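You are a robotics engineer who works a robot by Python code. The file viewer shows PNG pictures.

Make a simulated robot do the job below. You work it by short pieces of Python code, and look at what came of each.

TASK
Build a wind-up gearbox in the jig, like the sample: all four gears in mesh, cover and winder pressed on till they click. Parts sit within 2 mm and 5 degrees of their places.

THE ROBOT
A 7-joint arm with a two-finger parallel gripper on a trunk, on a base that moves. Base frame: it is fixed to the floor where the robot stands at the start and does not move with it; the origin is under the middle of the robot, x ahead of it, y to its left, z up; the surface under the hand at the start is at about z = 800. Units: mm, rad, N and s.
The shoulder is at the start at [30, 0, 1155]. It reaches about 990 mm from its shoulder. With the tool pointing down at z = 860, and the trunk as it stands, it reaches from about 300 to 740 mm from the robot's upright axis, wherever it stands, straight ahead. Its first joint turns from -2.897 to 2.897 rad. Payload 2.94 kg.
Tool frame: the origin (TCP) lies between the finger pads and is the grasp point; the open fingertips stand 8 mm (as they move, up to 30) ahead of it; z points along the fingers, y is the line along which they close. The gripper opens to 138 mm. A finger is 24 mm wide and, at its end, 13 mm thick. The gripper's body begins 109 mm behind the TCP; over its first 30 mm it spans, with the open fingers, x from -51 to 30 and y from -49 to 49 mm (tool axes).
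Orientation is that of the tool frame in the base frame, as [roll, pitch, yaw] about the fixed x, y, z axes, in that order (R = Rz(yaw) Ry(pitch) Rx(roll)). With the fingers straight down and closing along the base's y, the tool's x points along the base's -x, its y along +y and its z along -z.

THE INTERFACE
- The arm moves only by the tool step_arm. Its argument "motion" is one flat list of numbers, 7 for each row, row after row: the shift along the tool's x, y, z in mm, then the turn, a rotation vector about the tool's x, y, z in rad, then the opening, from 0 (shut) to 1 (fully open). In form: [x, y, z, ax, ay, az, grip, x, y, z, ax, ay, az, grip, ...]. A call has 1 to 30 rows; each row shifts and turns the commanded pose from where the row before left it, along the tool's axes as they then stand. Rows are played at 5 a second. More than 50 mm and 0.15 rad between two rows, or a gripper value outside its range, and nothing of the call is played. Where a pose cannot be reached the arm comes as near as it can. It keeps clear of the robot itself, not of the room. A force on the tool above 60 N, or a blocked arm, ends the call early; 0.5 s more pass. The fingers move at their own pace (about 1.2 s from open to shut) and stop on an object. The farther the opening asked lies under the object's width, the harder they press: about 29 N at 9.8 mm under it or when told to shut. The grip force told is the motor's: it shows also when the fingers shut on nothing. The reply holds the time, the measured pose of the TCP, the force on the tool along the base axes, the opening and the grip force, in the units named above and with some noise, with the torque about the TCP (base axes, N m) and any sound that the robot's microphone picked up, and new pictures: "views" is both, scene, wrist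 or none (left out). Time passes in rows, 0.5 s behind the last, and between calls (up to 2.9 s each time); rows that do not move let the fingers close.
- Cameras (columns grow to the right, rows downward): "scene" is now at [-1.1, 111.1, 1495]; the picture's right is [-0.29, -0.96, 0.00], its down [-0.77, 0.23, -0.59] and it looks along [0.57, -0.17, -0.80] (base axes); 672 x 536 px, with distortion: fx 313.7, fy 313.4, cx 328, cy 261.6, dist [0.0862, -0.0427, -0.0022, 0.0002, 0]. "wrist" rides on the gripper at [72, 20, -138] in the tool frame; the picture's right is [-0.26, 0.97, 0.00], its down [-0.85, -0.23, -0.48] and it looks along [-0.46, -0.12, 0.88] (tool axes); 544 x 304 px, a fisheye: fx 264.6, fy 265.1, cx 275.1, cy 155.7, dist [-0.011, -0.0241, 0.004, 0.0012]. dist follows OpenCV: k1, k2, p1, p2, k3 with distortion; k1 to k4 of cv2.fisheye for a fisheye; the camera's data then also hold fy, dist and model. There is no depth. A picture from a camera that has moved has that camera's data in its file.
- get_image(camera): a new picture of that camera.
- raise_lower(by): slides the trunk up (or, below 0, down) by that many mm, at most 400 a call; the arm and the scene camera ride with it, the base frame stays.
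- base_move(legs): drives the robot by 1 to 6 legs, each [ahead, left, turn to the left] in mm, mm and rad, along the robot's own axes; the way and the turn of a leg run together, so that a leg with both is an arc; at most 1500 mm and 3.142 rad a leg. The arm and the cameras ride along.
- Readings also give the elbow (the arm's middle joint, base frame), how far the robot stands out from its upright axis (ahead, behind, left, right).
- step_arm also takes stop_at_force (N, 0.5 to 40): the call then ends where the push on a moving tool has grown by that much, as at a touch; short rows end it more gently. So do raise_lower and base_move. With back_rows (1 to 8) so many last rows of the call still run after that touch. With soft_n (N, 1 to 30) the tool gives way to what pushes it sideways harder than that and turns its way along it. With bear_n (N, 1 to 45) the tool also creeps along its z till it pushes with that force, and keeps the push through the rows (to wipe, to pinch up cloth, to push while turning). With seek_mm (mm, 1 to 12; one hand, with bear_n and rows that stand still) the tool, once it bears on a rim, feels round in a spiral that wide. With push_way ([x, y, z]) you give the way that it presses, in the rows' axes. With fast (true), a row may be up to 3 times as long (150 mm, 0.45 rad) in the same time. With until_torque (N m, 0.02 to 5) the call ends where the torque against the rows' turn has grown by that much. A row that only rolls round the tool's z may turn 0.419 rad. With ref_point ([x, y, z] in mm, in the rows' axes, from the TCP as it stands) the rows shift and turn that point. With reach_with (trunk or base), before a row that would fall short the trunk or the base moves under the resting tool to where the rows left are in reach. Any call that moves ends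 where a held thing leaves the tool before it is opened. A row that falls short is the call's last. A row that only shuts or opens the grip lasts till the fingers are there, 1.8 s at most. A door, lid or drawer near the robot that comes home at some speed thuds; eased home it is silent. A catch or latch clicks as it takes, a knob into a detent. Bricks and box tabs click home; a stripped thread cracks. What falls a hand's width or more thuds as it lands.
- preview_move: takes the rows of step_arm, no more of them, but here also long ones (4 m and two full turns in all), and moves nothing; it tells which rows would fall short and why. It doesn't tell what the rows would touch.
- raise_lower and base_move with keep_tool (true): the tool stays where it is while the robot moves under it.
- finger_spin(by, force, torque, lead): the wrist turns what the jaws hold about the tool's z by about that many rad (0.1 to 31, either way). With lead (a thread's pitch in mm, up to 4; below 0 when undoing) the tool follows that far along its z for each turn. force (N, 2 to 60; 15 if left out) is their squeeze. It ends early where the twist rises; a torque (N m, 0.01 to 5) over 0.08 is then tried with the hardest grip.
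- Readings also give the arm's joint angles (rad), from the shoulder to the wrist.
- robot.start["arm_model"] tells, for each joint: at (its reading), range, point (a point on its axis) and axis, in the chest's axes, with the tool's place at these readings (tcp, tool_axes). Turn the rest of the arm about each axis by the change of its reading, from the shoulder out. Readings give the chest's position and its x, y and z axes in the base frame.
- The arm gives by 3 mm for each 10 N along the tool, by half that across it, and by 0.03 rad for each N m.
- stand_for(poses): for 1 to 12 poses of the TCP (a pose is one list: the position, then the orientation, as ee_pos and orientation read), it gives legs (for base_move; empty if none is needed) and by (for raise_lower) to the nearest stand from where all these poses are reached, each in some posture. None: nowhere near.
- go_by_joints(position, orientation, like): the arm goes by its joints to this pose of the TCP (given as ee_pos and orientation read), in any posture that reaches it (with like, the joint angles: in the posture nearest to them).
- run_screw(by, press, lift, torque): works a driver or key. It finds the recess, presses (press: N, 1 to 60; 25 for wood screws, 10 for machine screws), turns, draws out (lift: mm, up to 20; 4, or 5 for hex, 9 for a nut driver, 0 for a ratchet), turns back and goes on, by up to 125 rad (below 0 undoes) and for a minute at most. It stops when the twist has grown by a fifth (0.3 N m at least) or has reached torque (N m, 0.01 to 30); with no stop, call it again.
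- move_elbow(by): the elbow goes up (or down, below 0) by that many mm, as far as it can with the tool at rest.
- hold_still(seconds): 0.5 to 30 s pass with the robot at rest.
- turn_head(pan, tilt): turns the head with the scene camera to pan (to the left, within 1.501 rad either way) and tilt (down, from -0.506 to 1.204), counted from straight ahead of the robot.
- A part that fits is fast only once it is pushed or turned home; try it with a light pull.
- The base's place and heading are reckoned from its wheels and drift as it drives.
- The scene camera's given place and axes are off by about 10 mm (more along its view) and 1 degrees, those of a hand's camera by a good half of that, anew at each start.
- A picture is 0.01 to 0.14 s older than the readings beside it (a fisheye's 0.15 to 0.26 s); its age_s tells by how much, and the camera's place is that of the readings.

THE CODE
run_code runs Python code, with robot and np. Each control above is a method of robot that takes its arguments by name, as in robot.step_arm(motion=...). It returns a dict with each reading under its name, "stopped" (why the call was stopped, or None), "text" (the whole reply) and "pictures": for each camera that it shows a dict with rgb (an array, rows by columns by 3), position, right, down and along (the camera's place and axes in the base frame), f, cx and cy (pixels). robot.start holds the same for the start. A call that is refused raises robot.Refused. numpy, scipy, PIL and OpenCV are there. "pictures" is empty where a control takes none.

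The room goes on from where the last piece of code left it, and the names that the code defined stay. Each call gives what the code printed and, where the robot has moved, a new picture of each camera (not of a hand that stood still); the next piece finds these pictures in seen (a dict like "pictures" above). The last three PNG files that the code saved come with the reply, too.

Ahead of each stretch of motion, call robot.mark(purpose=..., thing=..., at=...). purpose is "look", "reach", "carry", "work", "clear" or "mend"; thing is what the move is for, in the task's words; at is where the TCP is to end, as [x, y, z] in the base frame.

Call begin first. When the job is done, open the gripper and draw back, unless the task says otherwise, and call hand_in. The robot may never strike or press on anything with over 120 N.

Request:
begin()

```text
The code runs in /workdir/runs/start0.
time: 0.0
ee_pos: [460.4, -35.9, 1068.0]
orientation: [3.141, -0.002, 3.141]
wrist_force: [-1.0, 0.4, 0.0]
moment: [0.02, -0.01, 0.02]
gripper_width: 138.1
finger_force: 0.0
joint angles: [0.211, 0.236, 0.145, 1.897, -0.04, 1.011, -0.051]
elbow: [143.3, -20.9, 1495.2]
trunk travel left (down, up): [-375.0, 79.0]
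robot x, y, heading: [-1.1, 1.0, -0.001]
stands out: [511.0, 283.0, 283.0, 283.0]
chest position: [-0.5, 1.2, 1154.6]
chest axes: [[1.0, 0.0, 0.0], [0.0, 1.0, 0.0], [0.0, 0.0, 1.0]]
head pan, tilt: [-0.293, 0.935]
at 0 s; pictures: scene, wrist
```

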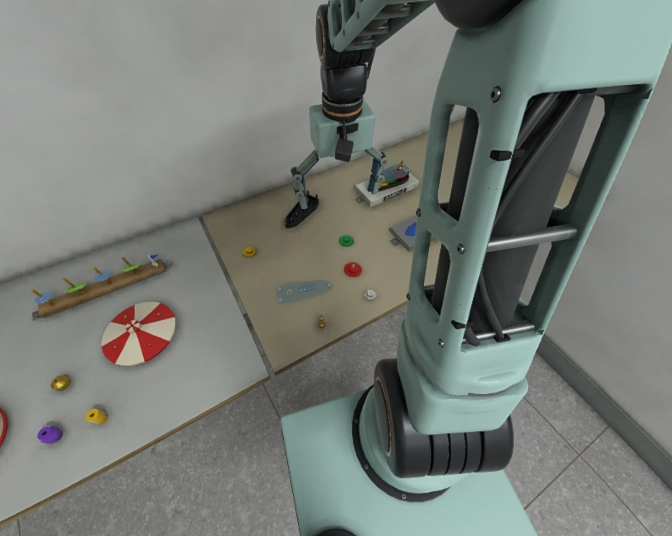

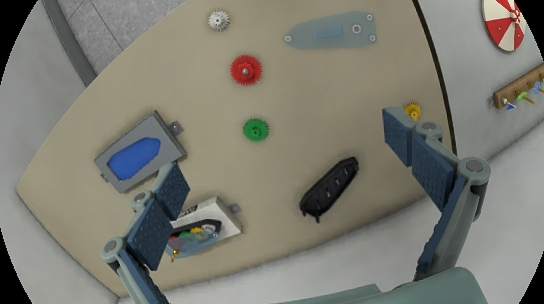

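```python
import cv2, json
from PIL import Image
print(robot.start.keys())
for k,v in robot.start['pictures'].items():
    print(k,{kk:(vv if kk!='rgb' else vv.shape) for kk,vv in v.items()})
print(robot.start['arm_model'])
def save(img,name,scale=1,crop=None):
    if crop is not None:
        x0,y0,x1,y1=crop; img=img[y0:y1,x0:x1]
    img=cv2.resize(np.ascontiguousarray(img),None,fx=scale,fy=scale,interpolation=cv2.INTER_CUBIC)
    Image.fromarray(img).save(name)
S0=robot.start['pictures']['scene'];W0=robot.start['pictures']['wrist']
save(S0['rgb'],'a.png',5,(220,140,460,350))
save(W0['rgb'],'b.png',3)
```

```text
dict_keys(['stopped', 'text', 'time', 'ee_pos', 'orientation', 'wrist_force', 'moment', 'gripper_width', 'finger_force', 'joint angles', 'elbow', 'trunk travel left (down, up)', 'robot x, y, heading', 'stands out', 'chest position', 'chest axes', 'head pan, tilt', 'pictures', 'arm_model'])
scene {'position': array([-1.100e+00,  1.111e+02,  1.495e+03]), 'right': array([-0.2897, -0.9571,  0.    ]), 'down': array([-0.7702,  0.2331, -0.5936]), 'along': array([ 0.5682, -0.172 , -0.8047]), 'f': 313.7, 'cx': 328.0, 'cy': 261.6, 'fy': 313.4, 'dist': array([ 0.0862, -0.0427, -0.0022,  0.0002,  0.    ]), 'model': 'radial', 'age_s': 0.018, 'rgb': (536, 672, 3)}
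wrist {'position': array([ 387.8,  -18.3, 1206.2]), 'right': array([ 0.2626,  0.9649, -0.0012]), 'down': array([ 0.8485, -0.2304,  0.4765]), 'along': array([ 0.4595, -0.1261, -0.8792]), 'f': 264.6, 'cx': 275.1, 'cy': 155.7, 'fy': 265.1, 'dist': array([-0.011 , -0.0241,  0.004 ,  0.0012]), 'model': 'fisheye', 'age_s': 0.156, 'rgb': (304, 544, 3)}
{'at': [0.21188, 0.23614, 0.14451, 1.897, -0.03997, 1.01089, -0.05009], 'range': [[-2.86234, 2.86234], [-1.46608, 2.05949], [-2.56563, 2.56563], [0.03491, 2.56563], [-2.86234, 2.86234], [-2.00713, 2.00713], [-3.00197, 3.00197]], 'point': [[30.0, 0.0, -140.0], [30.0, 0.0, 0.0], [54.7, -5.3, 105.0], [145.6, -19.8, 342.1], [258.4, -26.9, 311.6], [459.8, -37.0, 185.2], [459.9, -37.0, 115.2]], 'axis': [[0.0, 0.0, -1.0], [0.2103, 0.9776, 0.0], [0.2288, -0.0492, 0.9722], [0.0713, 0.9969, 0.0337], [0.8463, -0.0426, -0.531], [0.0502, 0.9987, -0.0002], [0.0002, -0.0002, -1.0]], 'slides': [False, False, False, False, False, False, False], 'tcp': [459.9, -37.1, -86.8], 'tool_axes': [[-1.0, 0.0, -0.0002], [0.0, 1.0, -0.0002], [0.0002, -0.0002, -1.0]]}
at 0 s; pictures: a.png, b.png
```

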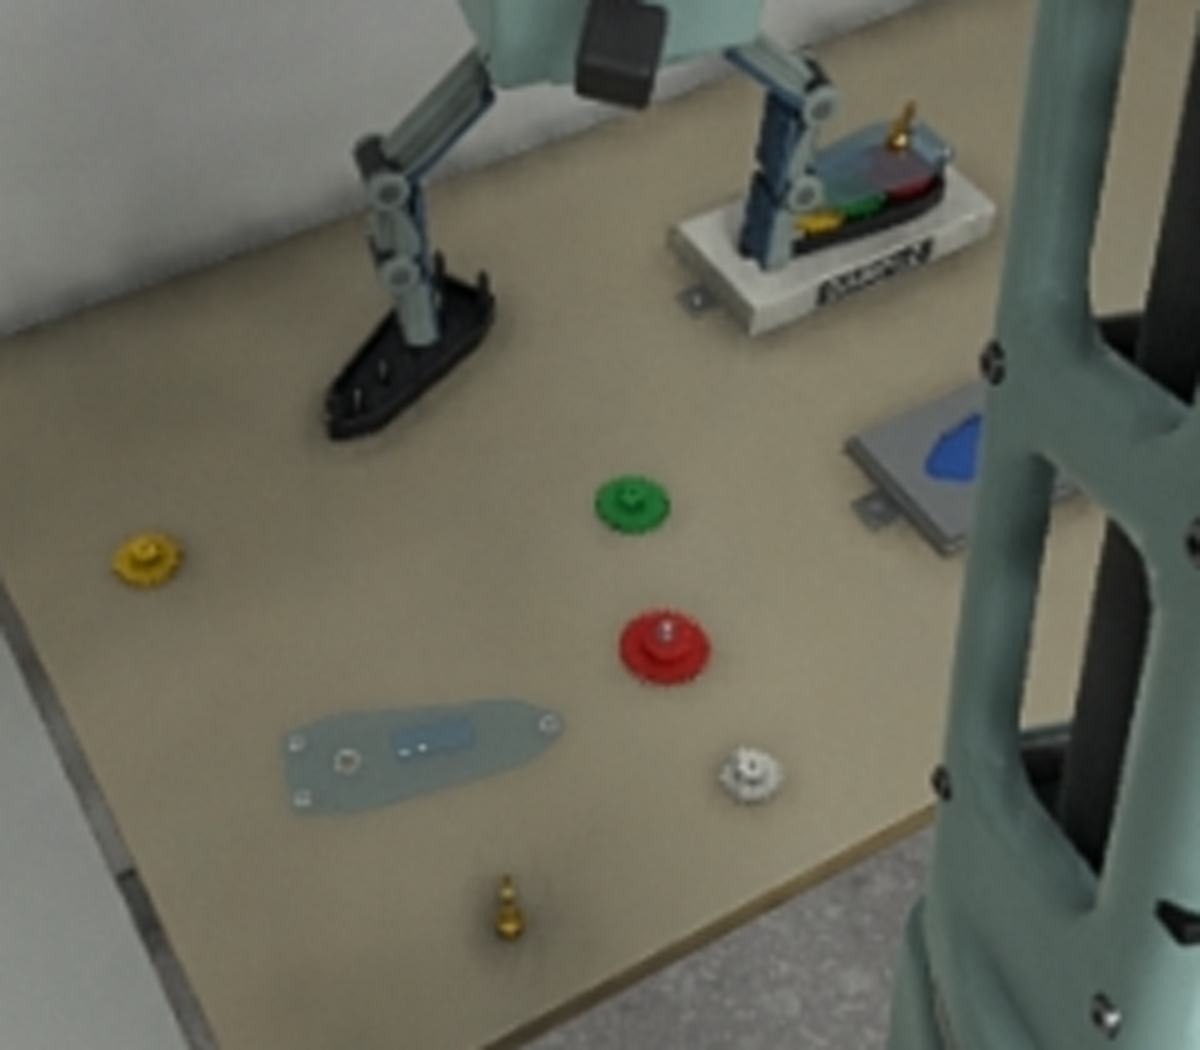

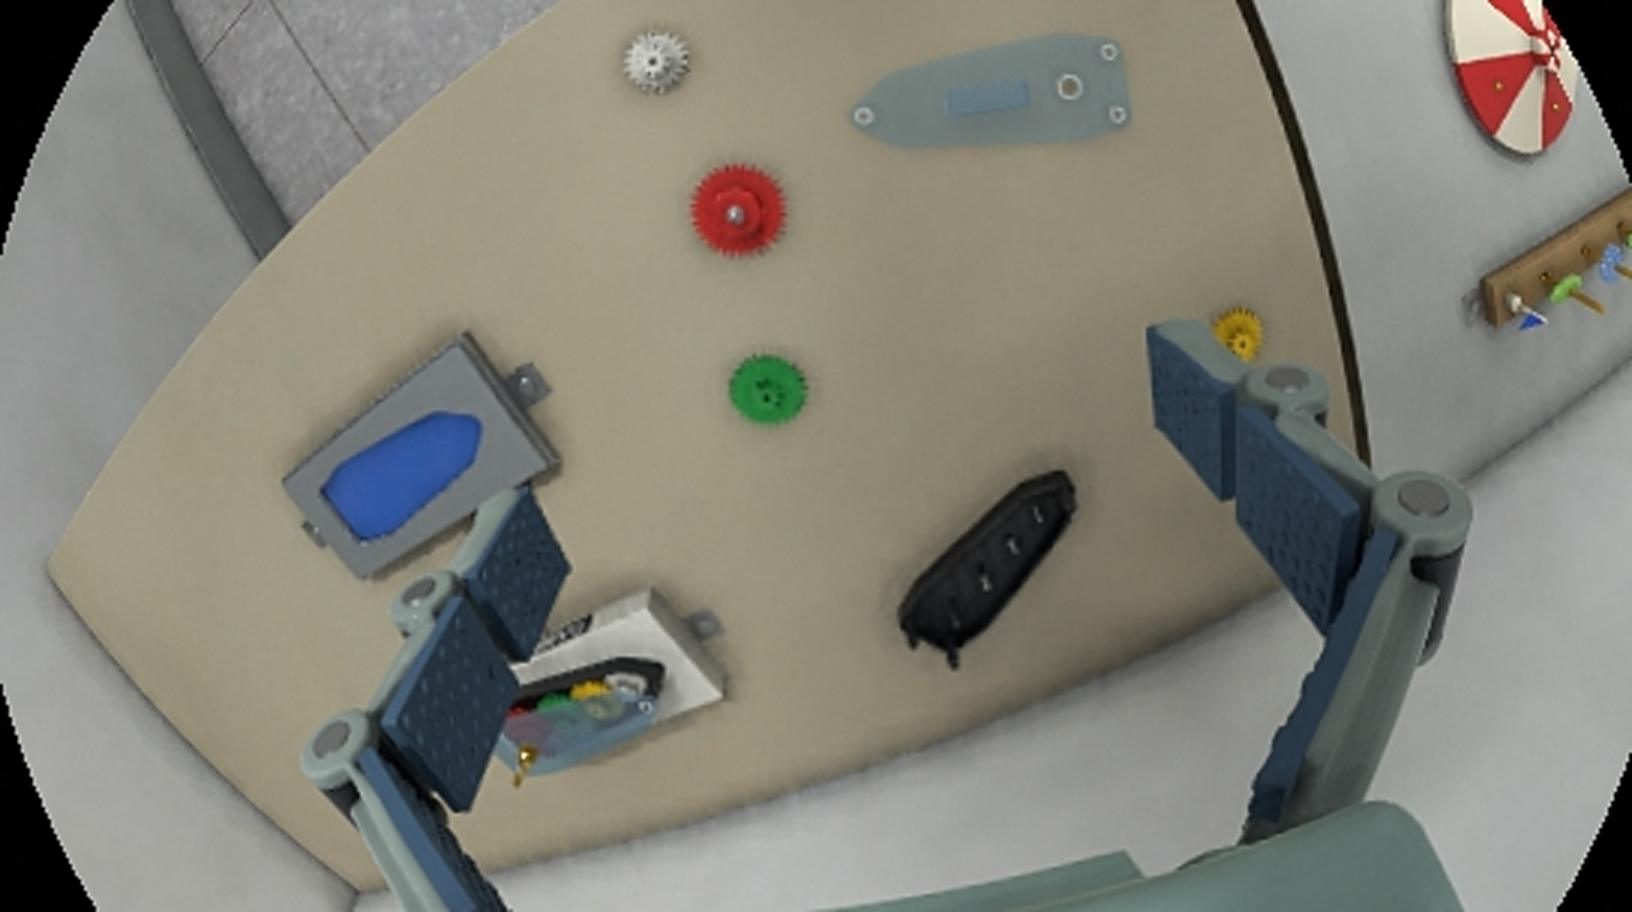

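```python
from scipy.spatial.transform import Rotation as Rot
from scipy.optimize import least_squares
np.set_printoptions(precision=2,suppress=True,linewidth=160)
def Kof(c): return np.array([[c['f'],0,c['cx']],[0,c['fy'],c['cy']],[0,0,1.]])
def Rc(c):
    R=np.stack([c['right'],c['down'],c['along']],1).astype(float)
    u,s,vt=np.linalg.svd(R); return u@vt
def rays(c,uv):
    uv=np.array(uv,float).reshape(-1,2)
    if c['model']=='fisheye':
        x=(uv[:,0]-c['cx'])/c['f'];y=(uv[:,1]-c['cy'])/c['fy']
        td=np.hypot(x,y);t=td.copy();k=c['dist']
        for i in range(20):
            t=td/(1+k[0]*t**2+k[1]*t**4+k[2]*t**6+k[3]*t**8)
        s=np.sin(t)/np.maximum(td,1e-9)
        d=np.stack([x*s,y*s,np.cos(t)],1)
    else:
        n=cv2.undistortPoints(uv.reshape(-1,1,2),Kof(c),np.array(c['dist'],float)).reshape(-1,2)
        d=np.c_[n,np.ones(len(n))];d/=np.linalg.norm(d,axis=1)[:,None]
    return d@Rc(c).T
def proj(c,P):
    P=np.array(P,float);sh=P.shape[:-1];P=P.reshape(-1,3)
    q=(P-c['position'])@Rc(c)
    if c['model']=='fisheye':
        r=np.hypot(q[:,0],q[:,1]);t=np.arctan2(r,q[:,2]);k=c['dist']
        td=t*(1+k[0]*t**2+k[1]*t**4+k[2]*t**6+k[3]*t**8)
        s=td/np.maximum(r,1e-9)
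        uv=np.stack([q[:,0]*s*c['f']+c['cx'],q[:,1]*s*c['fy']+c['cy']],1)
    else:
        x=q[:,0]/q[:,2];y=q[:,1]/q[:,2];k1,k2,p1,p2,k3=c['dist'];r2=x*x+y*y
        g=1+k1*r2+k2*r2**2+k3*r2**3
        uv=np.stack([(x*g+2*p1*x*y+p2*(r2+2*x*x))*c['f']+c['cx'],(y*g+p1*(r2+2*y*y)+2*p2*x*y)*c['fy']+c['cy']],1)
    return uv.reshape(sh+(2,))
def onz(c,uv,z):
    d=rays(c,uv);t=(z-c['position'][2])/d[:,2]
    return (c['position']+d*t[:,None]).squeeze()
def tri(obs):
    A=np.zeros((3,3));b=np.zeros(3)
    for c,uv in obs:
        d=rays(c,uv)[0];M=np.eye(3)-np.outer(d,d);A+=M;b+=M@c['position']
    P=np.linalg.solve(A,b)
    return P,[np.round(proj(c,P)-uv,1) for c,uv in obs]
def ortho(c,cx,cy,half,z,ppm=4,halfy=None):
    # picture: up=+x, right=-y
    hy=halfy or half
    xs=cx+half-(np.arange(int(2*half*ppm))+.5)/ppm; ys=cy+hy-(np.arange(int(2*hy*ppm))+.5)/ppm
    X,Y=np.meshgrid(xs,ys,indexing='ij')
    uv=proj(c,np.stack([X,Y,np.full_like(X,z)],-1)).astype(np.float32)
    return cv2.remap(c['rgb'],uv[...,0],uv[...,1],cv2.INTER_CUBIC)
def stack(cam,n=8):
    ps=[robot.get_image(camera=cam)['pictures'][cam] for i in range(n)]
    c=dict(ps[-1]);c['rgb']=np.clip(np.mean([p['rgb'].astype(float) for p in ps],0)+.5,0,255).astype(np.uint8)
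    for k in ['position','right','down','along']: c[k]=np.mean([p[k] for p in ps],0)
    return c
sc=lambda x,y:(220+(x+.5)/5-.5,140+(y+.5)/5-.5)
wc=lambda x,y:((x+.5)/3-.5,(y+.5)/3-.5)
for n,a,b in [('white',(751,765),(652,61)),('red',(666,628),(735,214)),('green',(632,493),(766,396)),('yel',(147,546),(1241,344)),('cov1',(548,722),(863,116)),('cov2',(346,761),(1069,87)),('cov3',(296,743),(1118,115)),('cov4',(302,798),(1108,52)),('jigscrew',(877,510),(525,383)),('sampscrew',(697,299),(704,623))]:
    print(n,tri([(S0,sc(*a)),(W0,wc(*b))]))
print(onz(S0,sc(509,925),805))
r=robot.get_image(camera='wrist');print(r.keys(),r['text'])
Image.fromarray(ortho(W0,520,-60,250,800,2,350)).save('a.png')
Image.fromarray(ortho(S0,520,-60,250,800,2,350)).save('b.png')
```

```text
white (array([ 355.05, -100.93,  817.77]), [array([-1.8,  0.3]), array([-3.1,  0.4])])
red (array([439.02, -83.64, 830.8 ]), [array([-2.2,  0.2]), array([-4. ,  0.2])])
green (array([534.8 , -97.42, 827.65]), [array([-2.1,  0.1]), array([-3.8, -0. ])])
yel (array([561.53, 160.72, 843.33]), [array([-0.5, -0.4]), array([-0.7, -0.7])])
cov1 (array([410.09, -11.63, 817.82]), [array([-1.9, -0.2]), array([-3.3, -0.4])])
cov2 (array([416.19,  90.76, 821.03]), [array([-1.5, -0.6]), array([-2.6, -1. ])])
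cov3 (array([433.61, 112.57, 822.16]), [array([-1.6, -0.7]), array([-2.7, -1.2])])
cov4 (array([401.97, 115.48, 820.47]), [array([-1.3, -0.5]), array([-2.2, -0.9])])
jigscrew (array([ 501.45, -237.46,  798.3 ]), [array([-1.6,  1. ]), array([-2.6,  1.3])])
sampscrew (array([ 678.68, -187.27,  818.26]), [array([-2.6,  0.8]), array([-4.1,  1. ])])
[312.43  32.58 805.  ]
dict_keys(['stopped', 'text', 'taken', 'pictures']) taken
at 0 s; pictures: a.png, b.png
```

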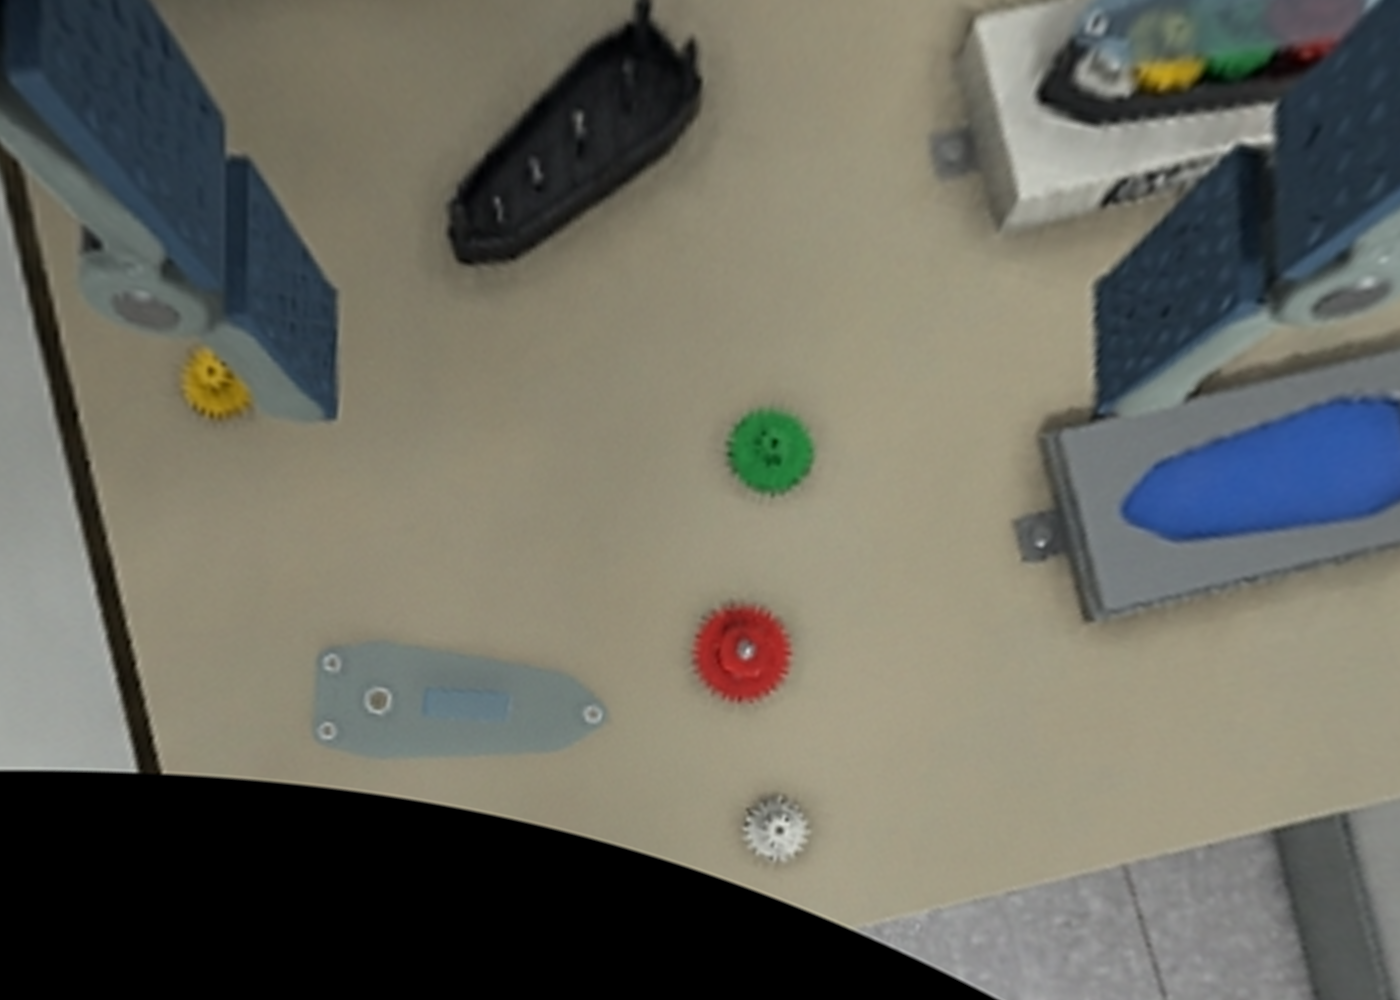

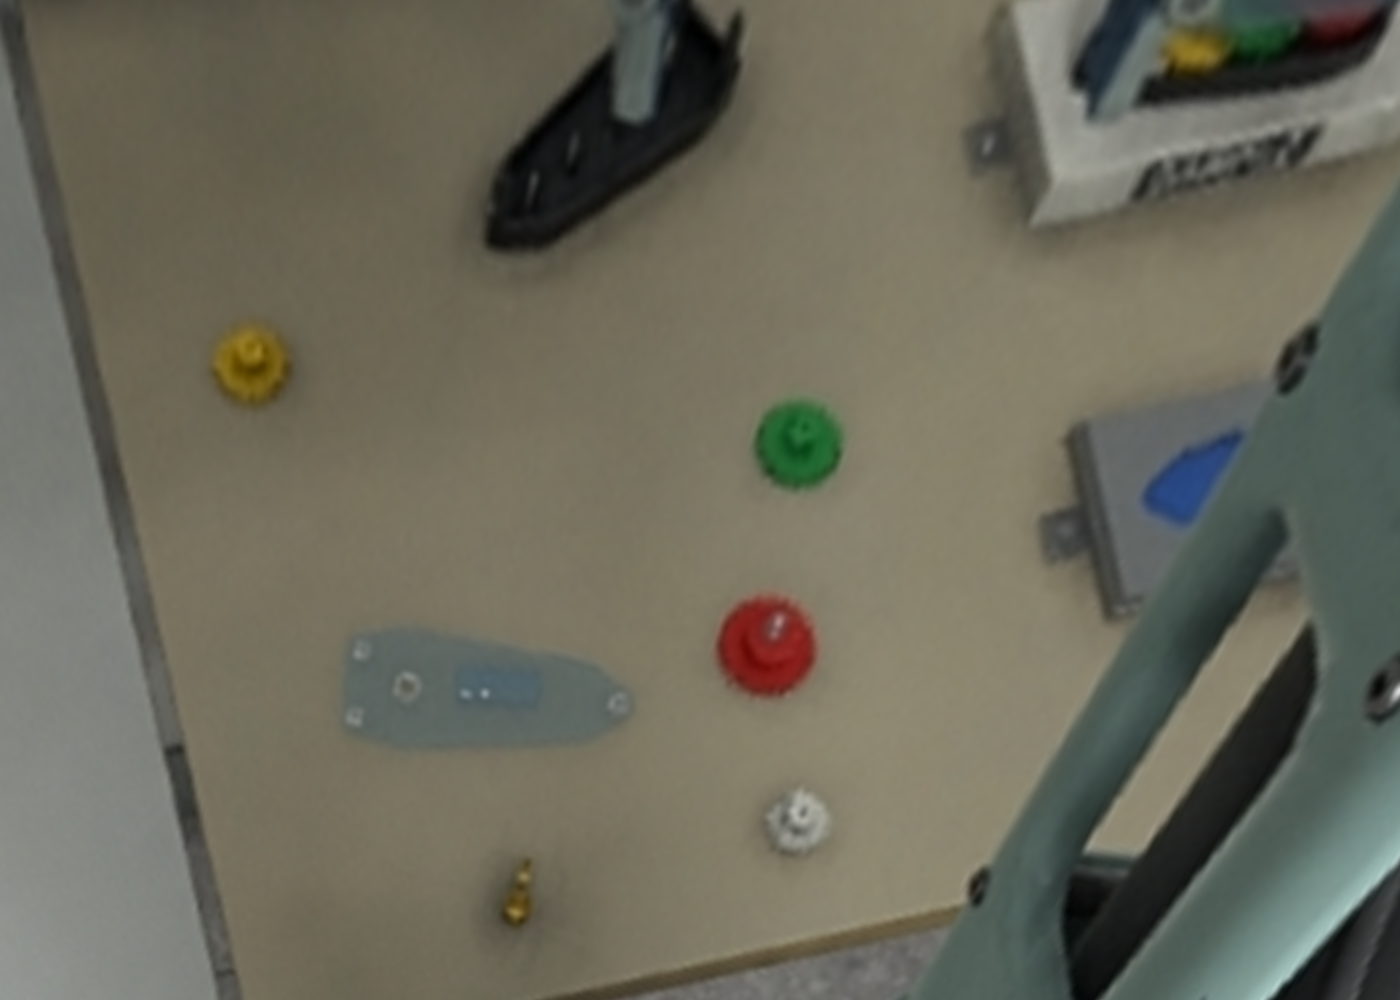

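```python
W0=stack('wrist',12);S0=stack('scene',12)
def gam(img,g=0.6): return (255*(img/255.)**g).astype(np.uint8)
def zoom(img,crop,s,g=1):
    x0,y0,x1,y1=crop
    return cv2.resize(gam(img[y0:y1,x0:x1],g),None,fx=s,fy=s,interpolation=cv2.INTER_LANCZOS4)
Image.fromarray(zoom(W0['rgb'],(85,100,255,270),7,.8)).save('a.png')
Image.fromarray(zoom(W0['rgb'],(285,145,375,235),11,.5)).save('b.png')
Image.fromarray(zoom(S0['rgb'],(345,150,430,260),11,.8)).save('c.png')
```

```text
at 0 s; pictures: a.png, b.png, c.png
```

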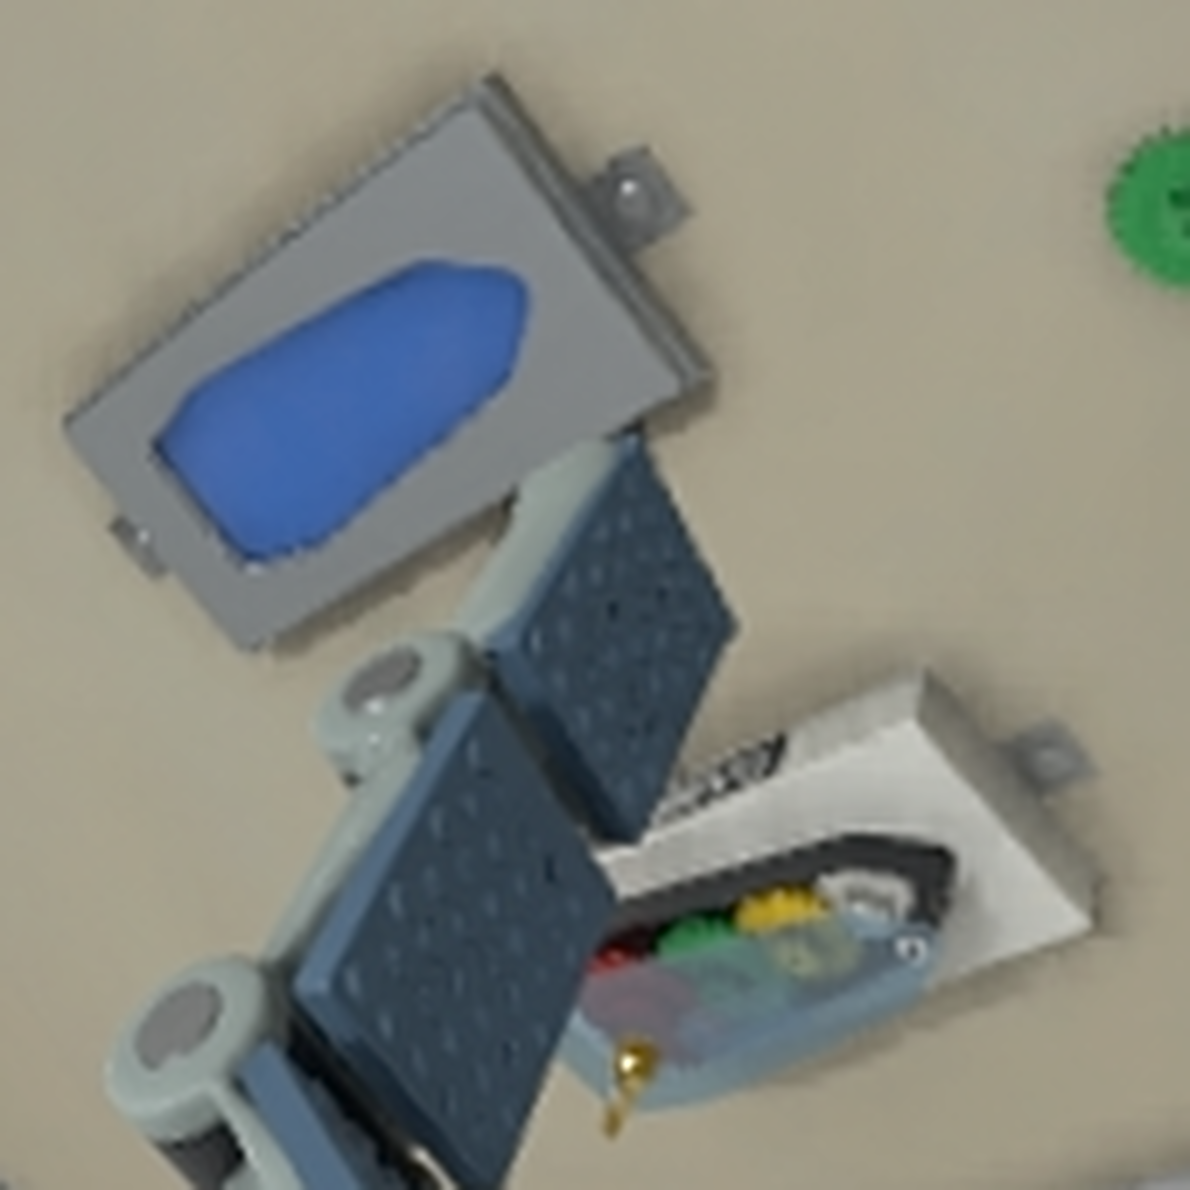

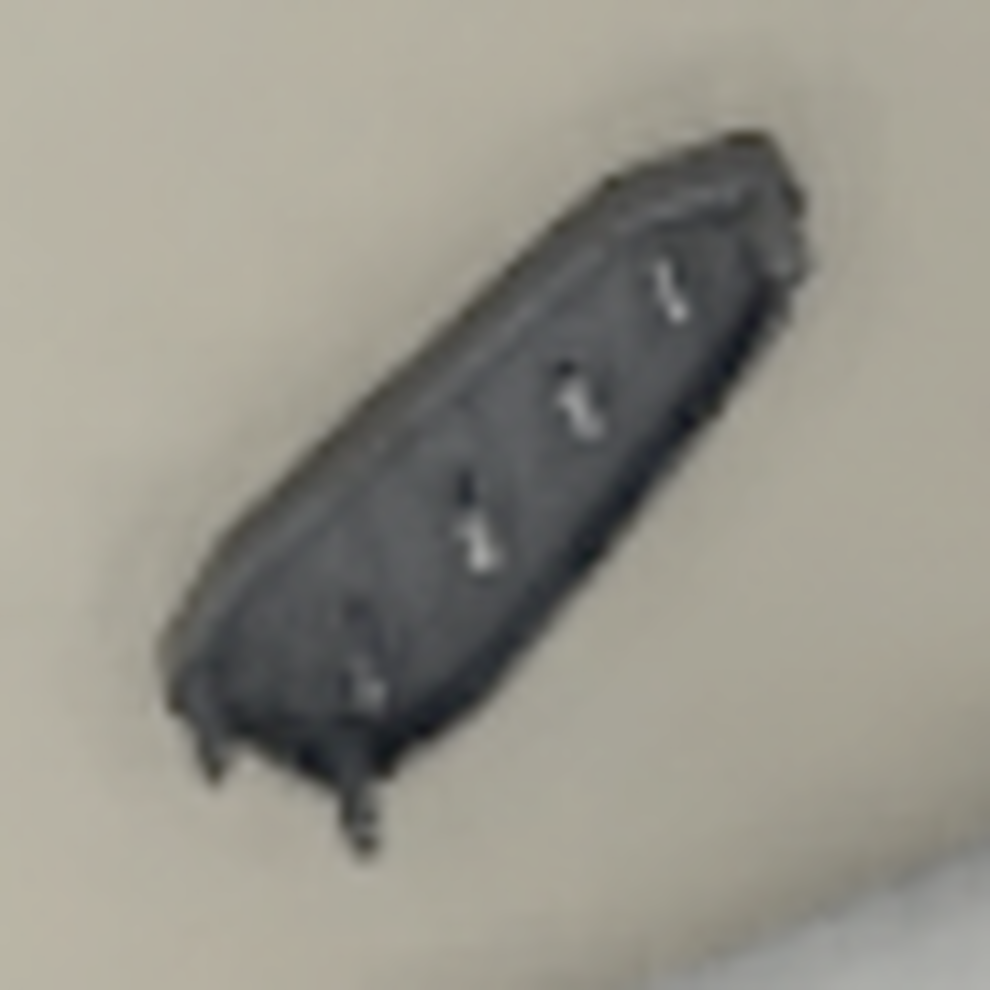

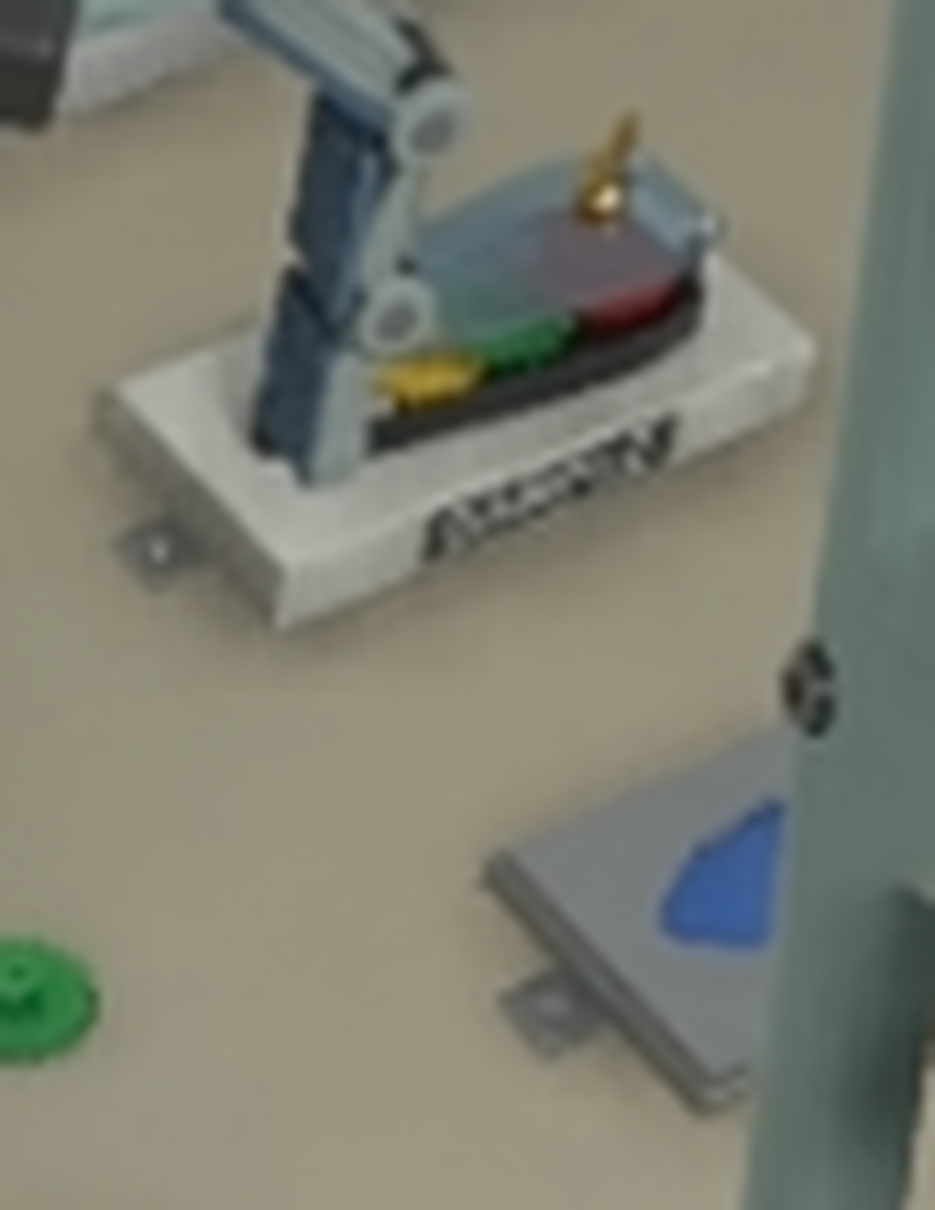

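```python
ps=[robot.get_image(camera='wrist')['pictures']['wrist'] for i in range(6)]
for p in ps: print(p['position'],p['along']*1000,p['right']*1000,p['age_s'])
zc=lambda crop,s,x,y:(crop[0]+(x+.5)/s-.5,crop[1]+(y+.5)/s-.5)
cb=(285,145)
print('tip bottom',onz(W0,zc(cb,11,755,130),800))
for q in [(660,265),(566,370),(463,478),(355,605)]: print(onz(W0,zc(cb,11,*q),803))
ca=(85,100)
print('jig',[onz(W0,zc(ca,7,*q),812) for q in [(525,285),(153,445),(250,565),(478,92),(680,385),(68,425),(245,648)]])
def Rdown(phi):
    # fingers down; "forward" (-x tool) has heading phi
    return Rot.from_euler('z',phi).as_matrix()@np.diag([-1.,1,-1])
def Rof(r): return Rot.from_euler('xyz',r['orientation']).as_matrix()
def eul(R): return Rot.from_matrix(R).as_euler('xyz')
def rows_from(p0,R0,poses):
    out=[];p=np.array(p0,float);R=R0
    for q,Q,g in poses:
        out+=list(R.T@(np.array(q)-p))+list(Rot.from_matrix(R.T@Q).as_rotvec())+[float(np.clip(g,0,1))]
        p=np.array(q,float);R=Q
    return [float(v) for v in out]
p0=np.array(robot.start['ee_pos']);R0=Rof(robot.start)
for tgt,ph in [((690,5,830),-50),((690,5,930),-50),((540,-390,900),-78),((312,33,840),0),((312,33,900),0),((350,-100,830),-30),((570,175,830),0),((415,50,830),-90)]:
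    print(tgt,robot.preview_move(motion=rows_from(p0,R0,[(tgt,Rdown(np.radians(ph)),1)]))['text'])
```

```text
[ 387.8  -18.3 1206.2] [ 459.5 -126.1 -879.2] [262.6 964.9  -1.2] 0.156
[ 387.8  -18.3 1206.2] [ 459.5 -126.1 -879.2] [262.6 964.9  -1.2] 0.156
[ 387.8  -18.3 1206.2] [ 459.5 -126.1 -879.2] [262.6 964.9  -1.2] 0.156
[ 387.8  -18.3 1206.2] [ 459.5 -126.1 -879.2] [262.6 964.9  -1.2] 0.156
[ 387.8  -18.3 1206.2] [ 459.5 -126.1 -879.2] [262.6 964.9  -1.2] 0.156
[ 387.8  -18.3 1206.2] [ 459.5 -126.1 -879.2] [262.6 964.9  -1.2] 0.156
tip bottom [638.28  58.91 800.  ]
[657.63  39.2  803.  ]
[673.88  20.54 803.  ]
[691.03  -0.25 803.  ]
[713.03 -23.34 803.  ]
jig [array([ 510.77, -263.11,  812.  ]), array([ 520.66, -409.78,  812.  ]), array([ 565.7 , -398.14,  812.  ]), array([ 459.98, -252.73,  812.  ]), array([ 548.36, -233.64,  812.  ]), array([ 505.97, -439.66,  812.  ]), array([ 592.04, -419.18,  812.  ])]
(690, 5, 830) every row is in reach
(690, 5, 930) every row is in reach
(540, -390, 900) every row is in reach
(312, 33, 840) every row is in reach
(312, 33, 900) every row is in reach
(350, -100, 830) every row is in reach
(570, 175, 830) every row is in reach
(415, 50, 830) every row is in reach
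at 0 s; pictures: scene, wrist
```

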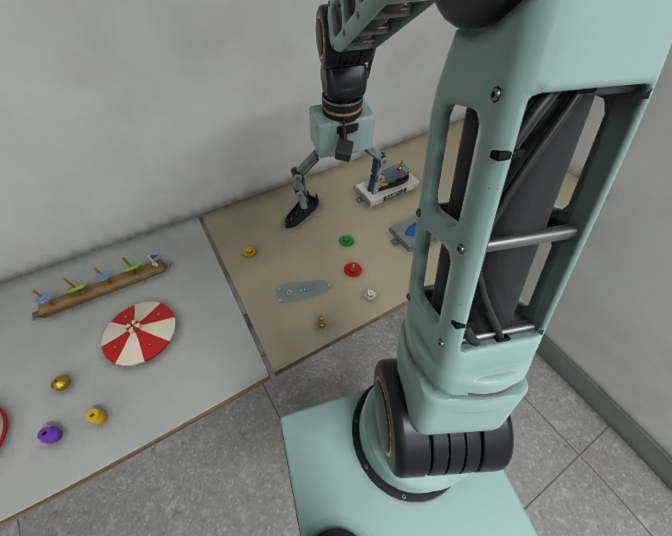

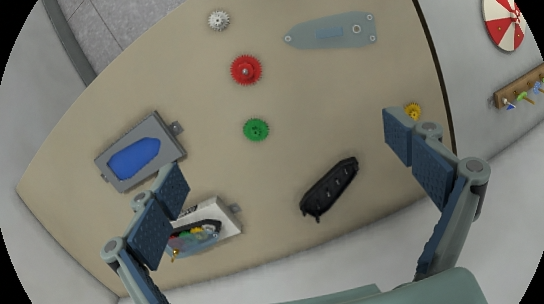

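```python
print('wall line',[onz(W0,wc(*q),800) for q in [(700,820),(950,738),(1200,628)]])
from scipy.spatial.transform import Slerp
ST={'p':p0.copy(),'R':R0.copy(),'g':1.0,'last':robot.start}
LOG=[];V={}
def brief(r):
    print('t',r['time'],'pos',r['ee_pos'],'ori',r['orientation'],'F',r['wrist_force'],'M',r['moment'],'w',r['gripper_width'],'gf',r['finger_force'],'stopped',r['stopped'])
    ex=[l for l in r['text'].split('\n') if not any(l.startswith(k) for k in ['time','ee_pos','orientation','wrist_force','moment','gripper_width','finger_force','joint angles','elbow','trunk travel','robot x','stands out','chest','head pan'])]
    if ex: print('  |',' | '.join(ex))
def path(wps,R1,g1,v=190,w=0.6,blend=35,gspan=(0,1),rspan=(0,1),nmin=2):
    P=np.array([ST['p']]+[np.array(q,float) for q in wps])
    pts=[P[0]]
    for i in range(1,len(P)-1):
        a=P[i-1]-P[i];b=P[i+1]-P[i];la=np.linalg.norm(a);lb=np.linalg.norm(b)
        A=P[i]+a/la*min(blend,la/2);B=P[i]+b/lb*min(blend,lb/2)
        for t in np.linspace(0,1,12): pts.append((1-t)**2*A+2*t*(1-t)*P[i]+t*t*B)
    pts.append(P[-1]);pts=np.array(pts)
    s=np.r_[0,np.cumsum(np.linalg.norm(np.diff(pts,axis=0),axis=1)+1e-9)];L=s[-1]
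    ang=np.linalg.norm(Rot.from_matrix(ST['R'].T@R1).as_rotvec())
    n=int(max(nmin,np.ceil(max(L/v,ang/w/(rspan[1]-rspan[0]))*5*1.3)))
    n=min(n,30)
    u=np.arange(1,n+1)/n;a=0.23
    f=np.where(u<a,u*u/(2*a*(1-a)),np.where(u>1-a,1-(1-u)**2/(2*a*(1-a)),(u-a/2)/(1-a)))
    sl=Slerp([0,1],Rot.from_matrix([ST['R'],R1]))
    out=[]
    for fi,ui in zip(f,u):
        q=np.array([np.interp(fi*L,s,pts[:,k]) for k in range(3)])
        fr=np.clip((fi-rspan[0])/(rspan[1]-rspan[0]),0,1);fg=np.clip((ui-gspan[0])/(gspan[1]-gspan[0]),0,1)
        out.append((q,sl(fr).as_matrix(),ST['g']+(g1-ST['g'])*fg))
    return out
def play(poses,**kw):
    r=robot.step_arm(motion=rows_from(ST['p'],ST['R'],poses),**kw)
    ST['p'],ST['R'],ST['g']=np.array(poses[-1][0],float),poses[-1][1],poses[-1][2]
    ST['last']=r;LOG.append((r,ST['p'].copy(),ST['R'].copy()));brief(r)
    print('  err',np.array(r['ee_pos'])-ST['p'],'rot mrad',Rot.from_matrix(Rof(r)@ST['R'].T).as_rotvec()*1000)
    if r['stopped'] or kw.get('bear_n') or kw.get('soft_n'):
        ST['p']=np.array(r['ee_pos'],float)
    return r
def go(wps,R1=None,g=None,**kw):
    pk={k:kw.pop(k) for k in ['v','w','blend','gspan','rspan','nmin'] if k in kw}
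    if np.ndim(wps)==1: wps=[wps]
    return play(path(wps,ST['R'] if R1 is None else R1,ST['g'] if g is None else g,**pk),**kw)
def snap(name,n=8):
    c=stack('wrist',n);r=ST['last'];c['tp']=np.array(r['ee_pos'],float);c['tR']=Rof(r);c['w']=r['gripper_width'];c['cp']=ST['p'].copy();c['cR']=ST['R'].copy();V[name]=c
    print(name,'cam in tool',c['tR'].T@(c['position']-c['tp']),'along',c['tR'].T@c['along']*1000)
    return c
W0['tp']=p0;W0['tR']=R0;W0['w']=138.1;W0['cp']=p0;W0['cR']=R0;V['0']=W0
robot.mark(purpose='reach',thing='gearbox housing',at=[690,0,830])
go([(655,25,955)],Rdown(np.radians(-48.4)),0.75)
c=snap('h1');save(c['rgb'],'a.png',3)
```

```text
wall line [array([ 901.13, -270.33,  800.  ]), array([848.96, -47.05, 800.  ]), array([799.31, 151.76, 800.  ])]
t 2.4 pos [654.8, 24.1, 954.6] ori [-3.14, 0.001, 2.298] F [-0.2, 0.2, 0.6] M [0.0, 0.03, 0.01] w 103.3 gf 0.1 stopped None
  | joints allow a turn about the tool's z of: [2.443, -4.363]
  err [-0.2 -0.9 -0.4] rot mrad [-1.81  0.53  1.15]
h1 cam in tool [  71.69   19.25 -138.4 ] along [-460.44 -123.73  878.96]
at 2 s; pictures: scene, wrist, a.png
```

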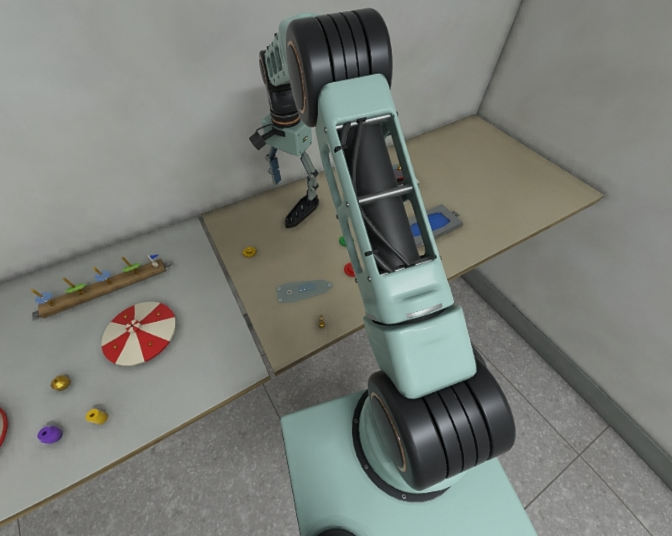

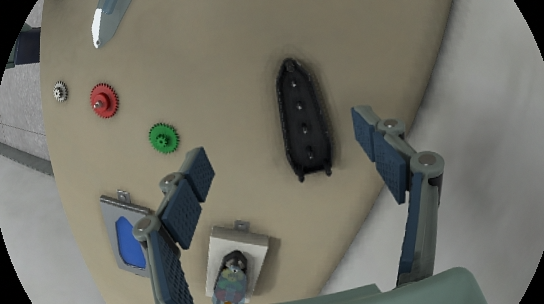

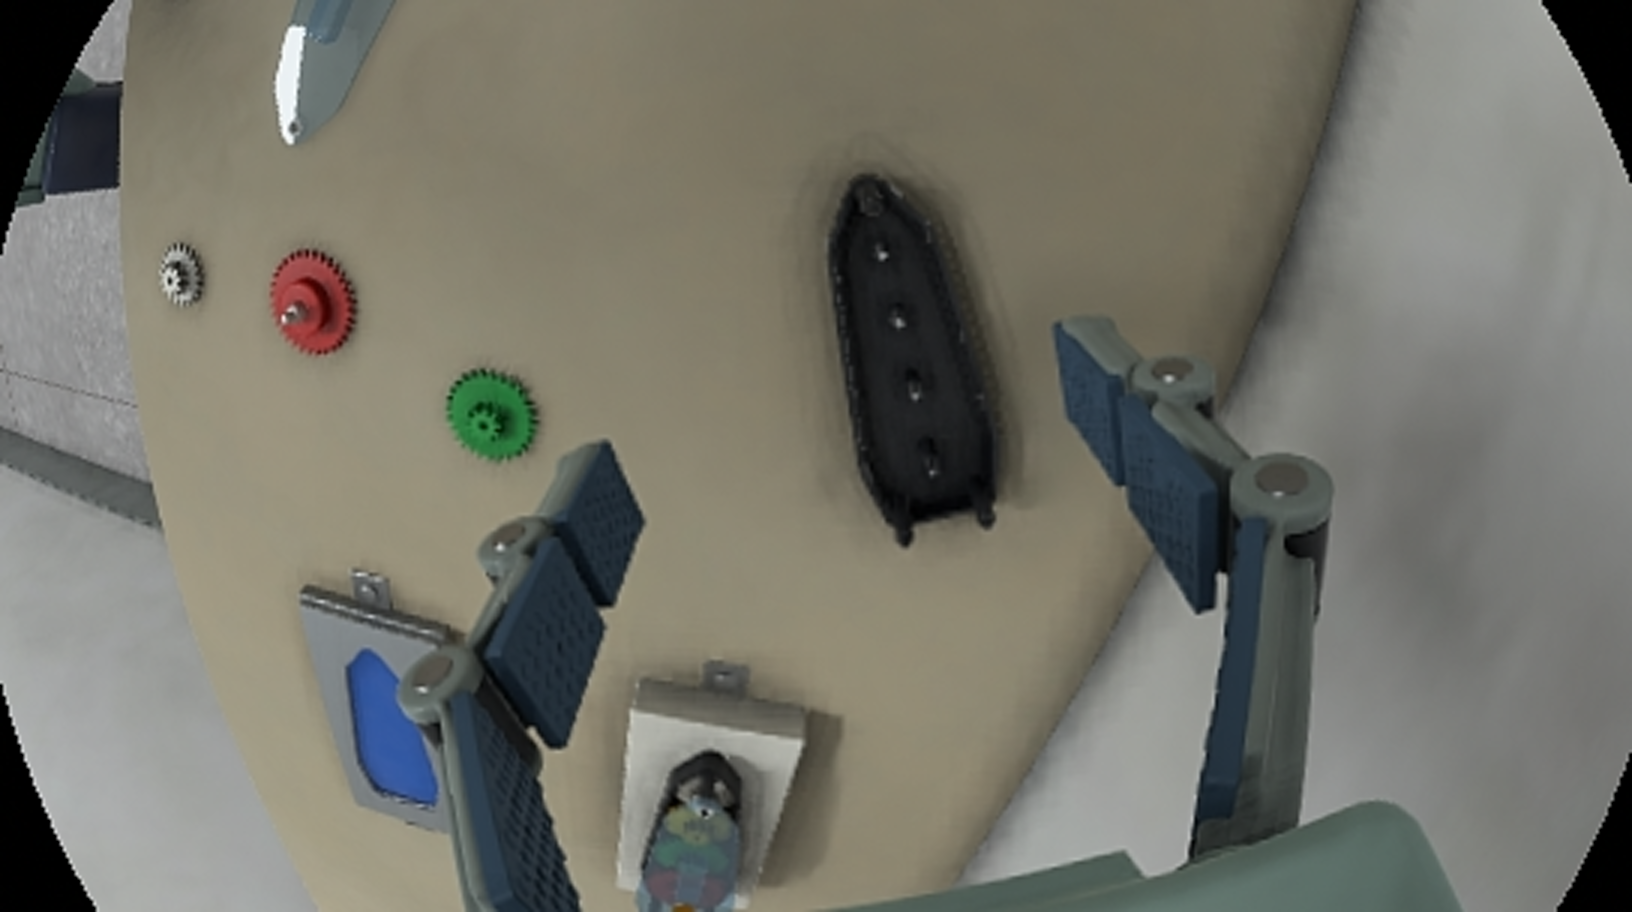

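```python
def montage(items,name,half=10,s=12,cols=6,g=.7):
    tiles=[]
    for lab,c,uv in items:
        n=2*half*s
        xs=uv[0]+(np.arange(n)+.5-n/2)/s;ys=uv[1]+(np.arange(n)+.5-n/2)/s
        X,Y=np.meshgrid(xs,ys)
        t=cv2.remap(gam(c['rgb'],g),X.astype(np.float32),Y.astype(np.float32),cv2.INTER_CUBIC).copy()
        m=n//2
        for d in [(1,0),(-1,0),(0,1),(0,-1)]:
            cv2.line(t,(m+d[0]*s*2,m+d[1]*s*2),(m+d[0]*s*4,m+d[1]*s*4),(255,0,255),1)
        cv2.circle(t,(m,m),1,(255,0,255),-1)
        cv2.putText(t,lab,(3,14),0,.45,(255,255,0),1);cv2.rectangle(t,(0,0),(n-1,n-1),(255,255,255),1)
        tiles.append(t)
    while len(tiles)%cols: tiles.append(np.zeros_like(tiles[0]))
    Image.fromarray(np.vstack([np.hstack(tiles[i:i+cols]) for i in range(0,len(tiles),cols)])).save(name)
OBS={'0':{'white':wc(652,61),'red':wc(735,214),'green':wc(766,396),'cov1':wc(863,116),'jigscrew':wc(525,383),'sampscrew':wc(704,623),'sampost':wc(646,707),
 'pin1':zc(cb,11,678,315),'pin2':zc(cb,11,587,432),'pin3':zc(cb,11,482,563),'pin4':zc(cb,11,372,692),'postL':zc(cb,11,365,845),'postR':zc(cb,11,215,770),'jigc1':zc(ca,7,478,92),'sampc1':zc(ca,7,915,718),'sampc2':zc(ca,7,1090,922)},
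'h1':{'white':wc(172,280),'red':wc(289,316),'green':wc(484,424),'cov1':wc(293,127),'jigscrew':wc(369,592),'sampscrew':wc(725,678),'sampost':wc(703,810),
 'pin1':wc(882,254),'pin2':wc(899,321),'pin3':wc(915,391),'pin4':wc(932,466),'postL':wc(987,519),'postR':wc(905,538),'jigc1':wc(302,603),'sampc1':wc(630,708),'sampc2':wc(803,739)}}
montage([(k,V['0'],u) for k,u in OBS['0'].items()],'a.png')
montage([(k,V['h1'],u) for k,u in OBS['h1'].items()],'b.png')
for k in OBS['0']: print(k,tri([(V[v],OBS[v][k]) for v in OBS]))
Image.fromarray(zoom(V['h1']['rgb'],(260,50,350,190),8,.5)).save('c.png')
```

```text
white (array([ 355.12, -100.45,  801.85]), [array([-0.4,  0.5]), array([-0.1, -0.6])])
red (array([444.16, -82.7 , 810.97]), [array([-0.8,  0.9]), array([-0.2, -1.3])])
green (array([548.54, -98.36, 799.2 ]), [array([-0.5,  0.7]), array([-0.2, -1.1])])
cov1 (array([413.54,  -7.18, 795.24]), [array([-0.3,  0.3]), array([-0. , -0.5])])
jigscrew (array([ 503.65, -236.63,  791.18]), [array([-0.4,  0.7]), array([-0.2, -0.9])])
sampscrew (array([ 702.69, -192.43,  788.19]), [array([-0.3,  0.8]), array([-0.3, -1.1])])
sampost (array([ 711.61, -227.52,  851.92]), [array([-0. ,  0.1]), array([-0.1, -0.2])])
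pin1 (array([669.66,  40.3 , 802.08]), [array([-0.4,  0.4]), array([-0.1, -0.9])])
pin2 (array([686.82,  21.02, 805.52]), [array([-0.5,  0.6]), array([-0.1, -1.2])])
pin3 (array([705.4 ,  -0.67, 809.89]), [array([-0.2,  0.3]), array([-0.1, -0.6])])
pin4 (array([726.23, -24.52, 813.2 ]), [array([-0.3,  0.6]), array([-0.2, -1. ])])
postL (array([755.74, -31.93, 821.  ]), [array([-0.4,  0.8]), array([-0.4, -1.4])])
postR (array([729.62, -54.59, 821.46]), [array([-0.4,  0.9]), array([-0.4, -1.4])])
jigc1 (array([ 463.47, -261.69,  800.15]), [array([-0.6,  1. ]), array([-0.2, -1.1])])
sampc1 (array([ 661.11, -212.81,  814.65]), [array([-0.2,  0.5]), array([-0.2, -0.7])])
sampc2 (array([ 749.32, -193.14,  812.17]), [array([-0.2,  0.6]), array([-0.3, -0.8])])
at 2 s; pictures: a.png, b.png, c.png
```

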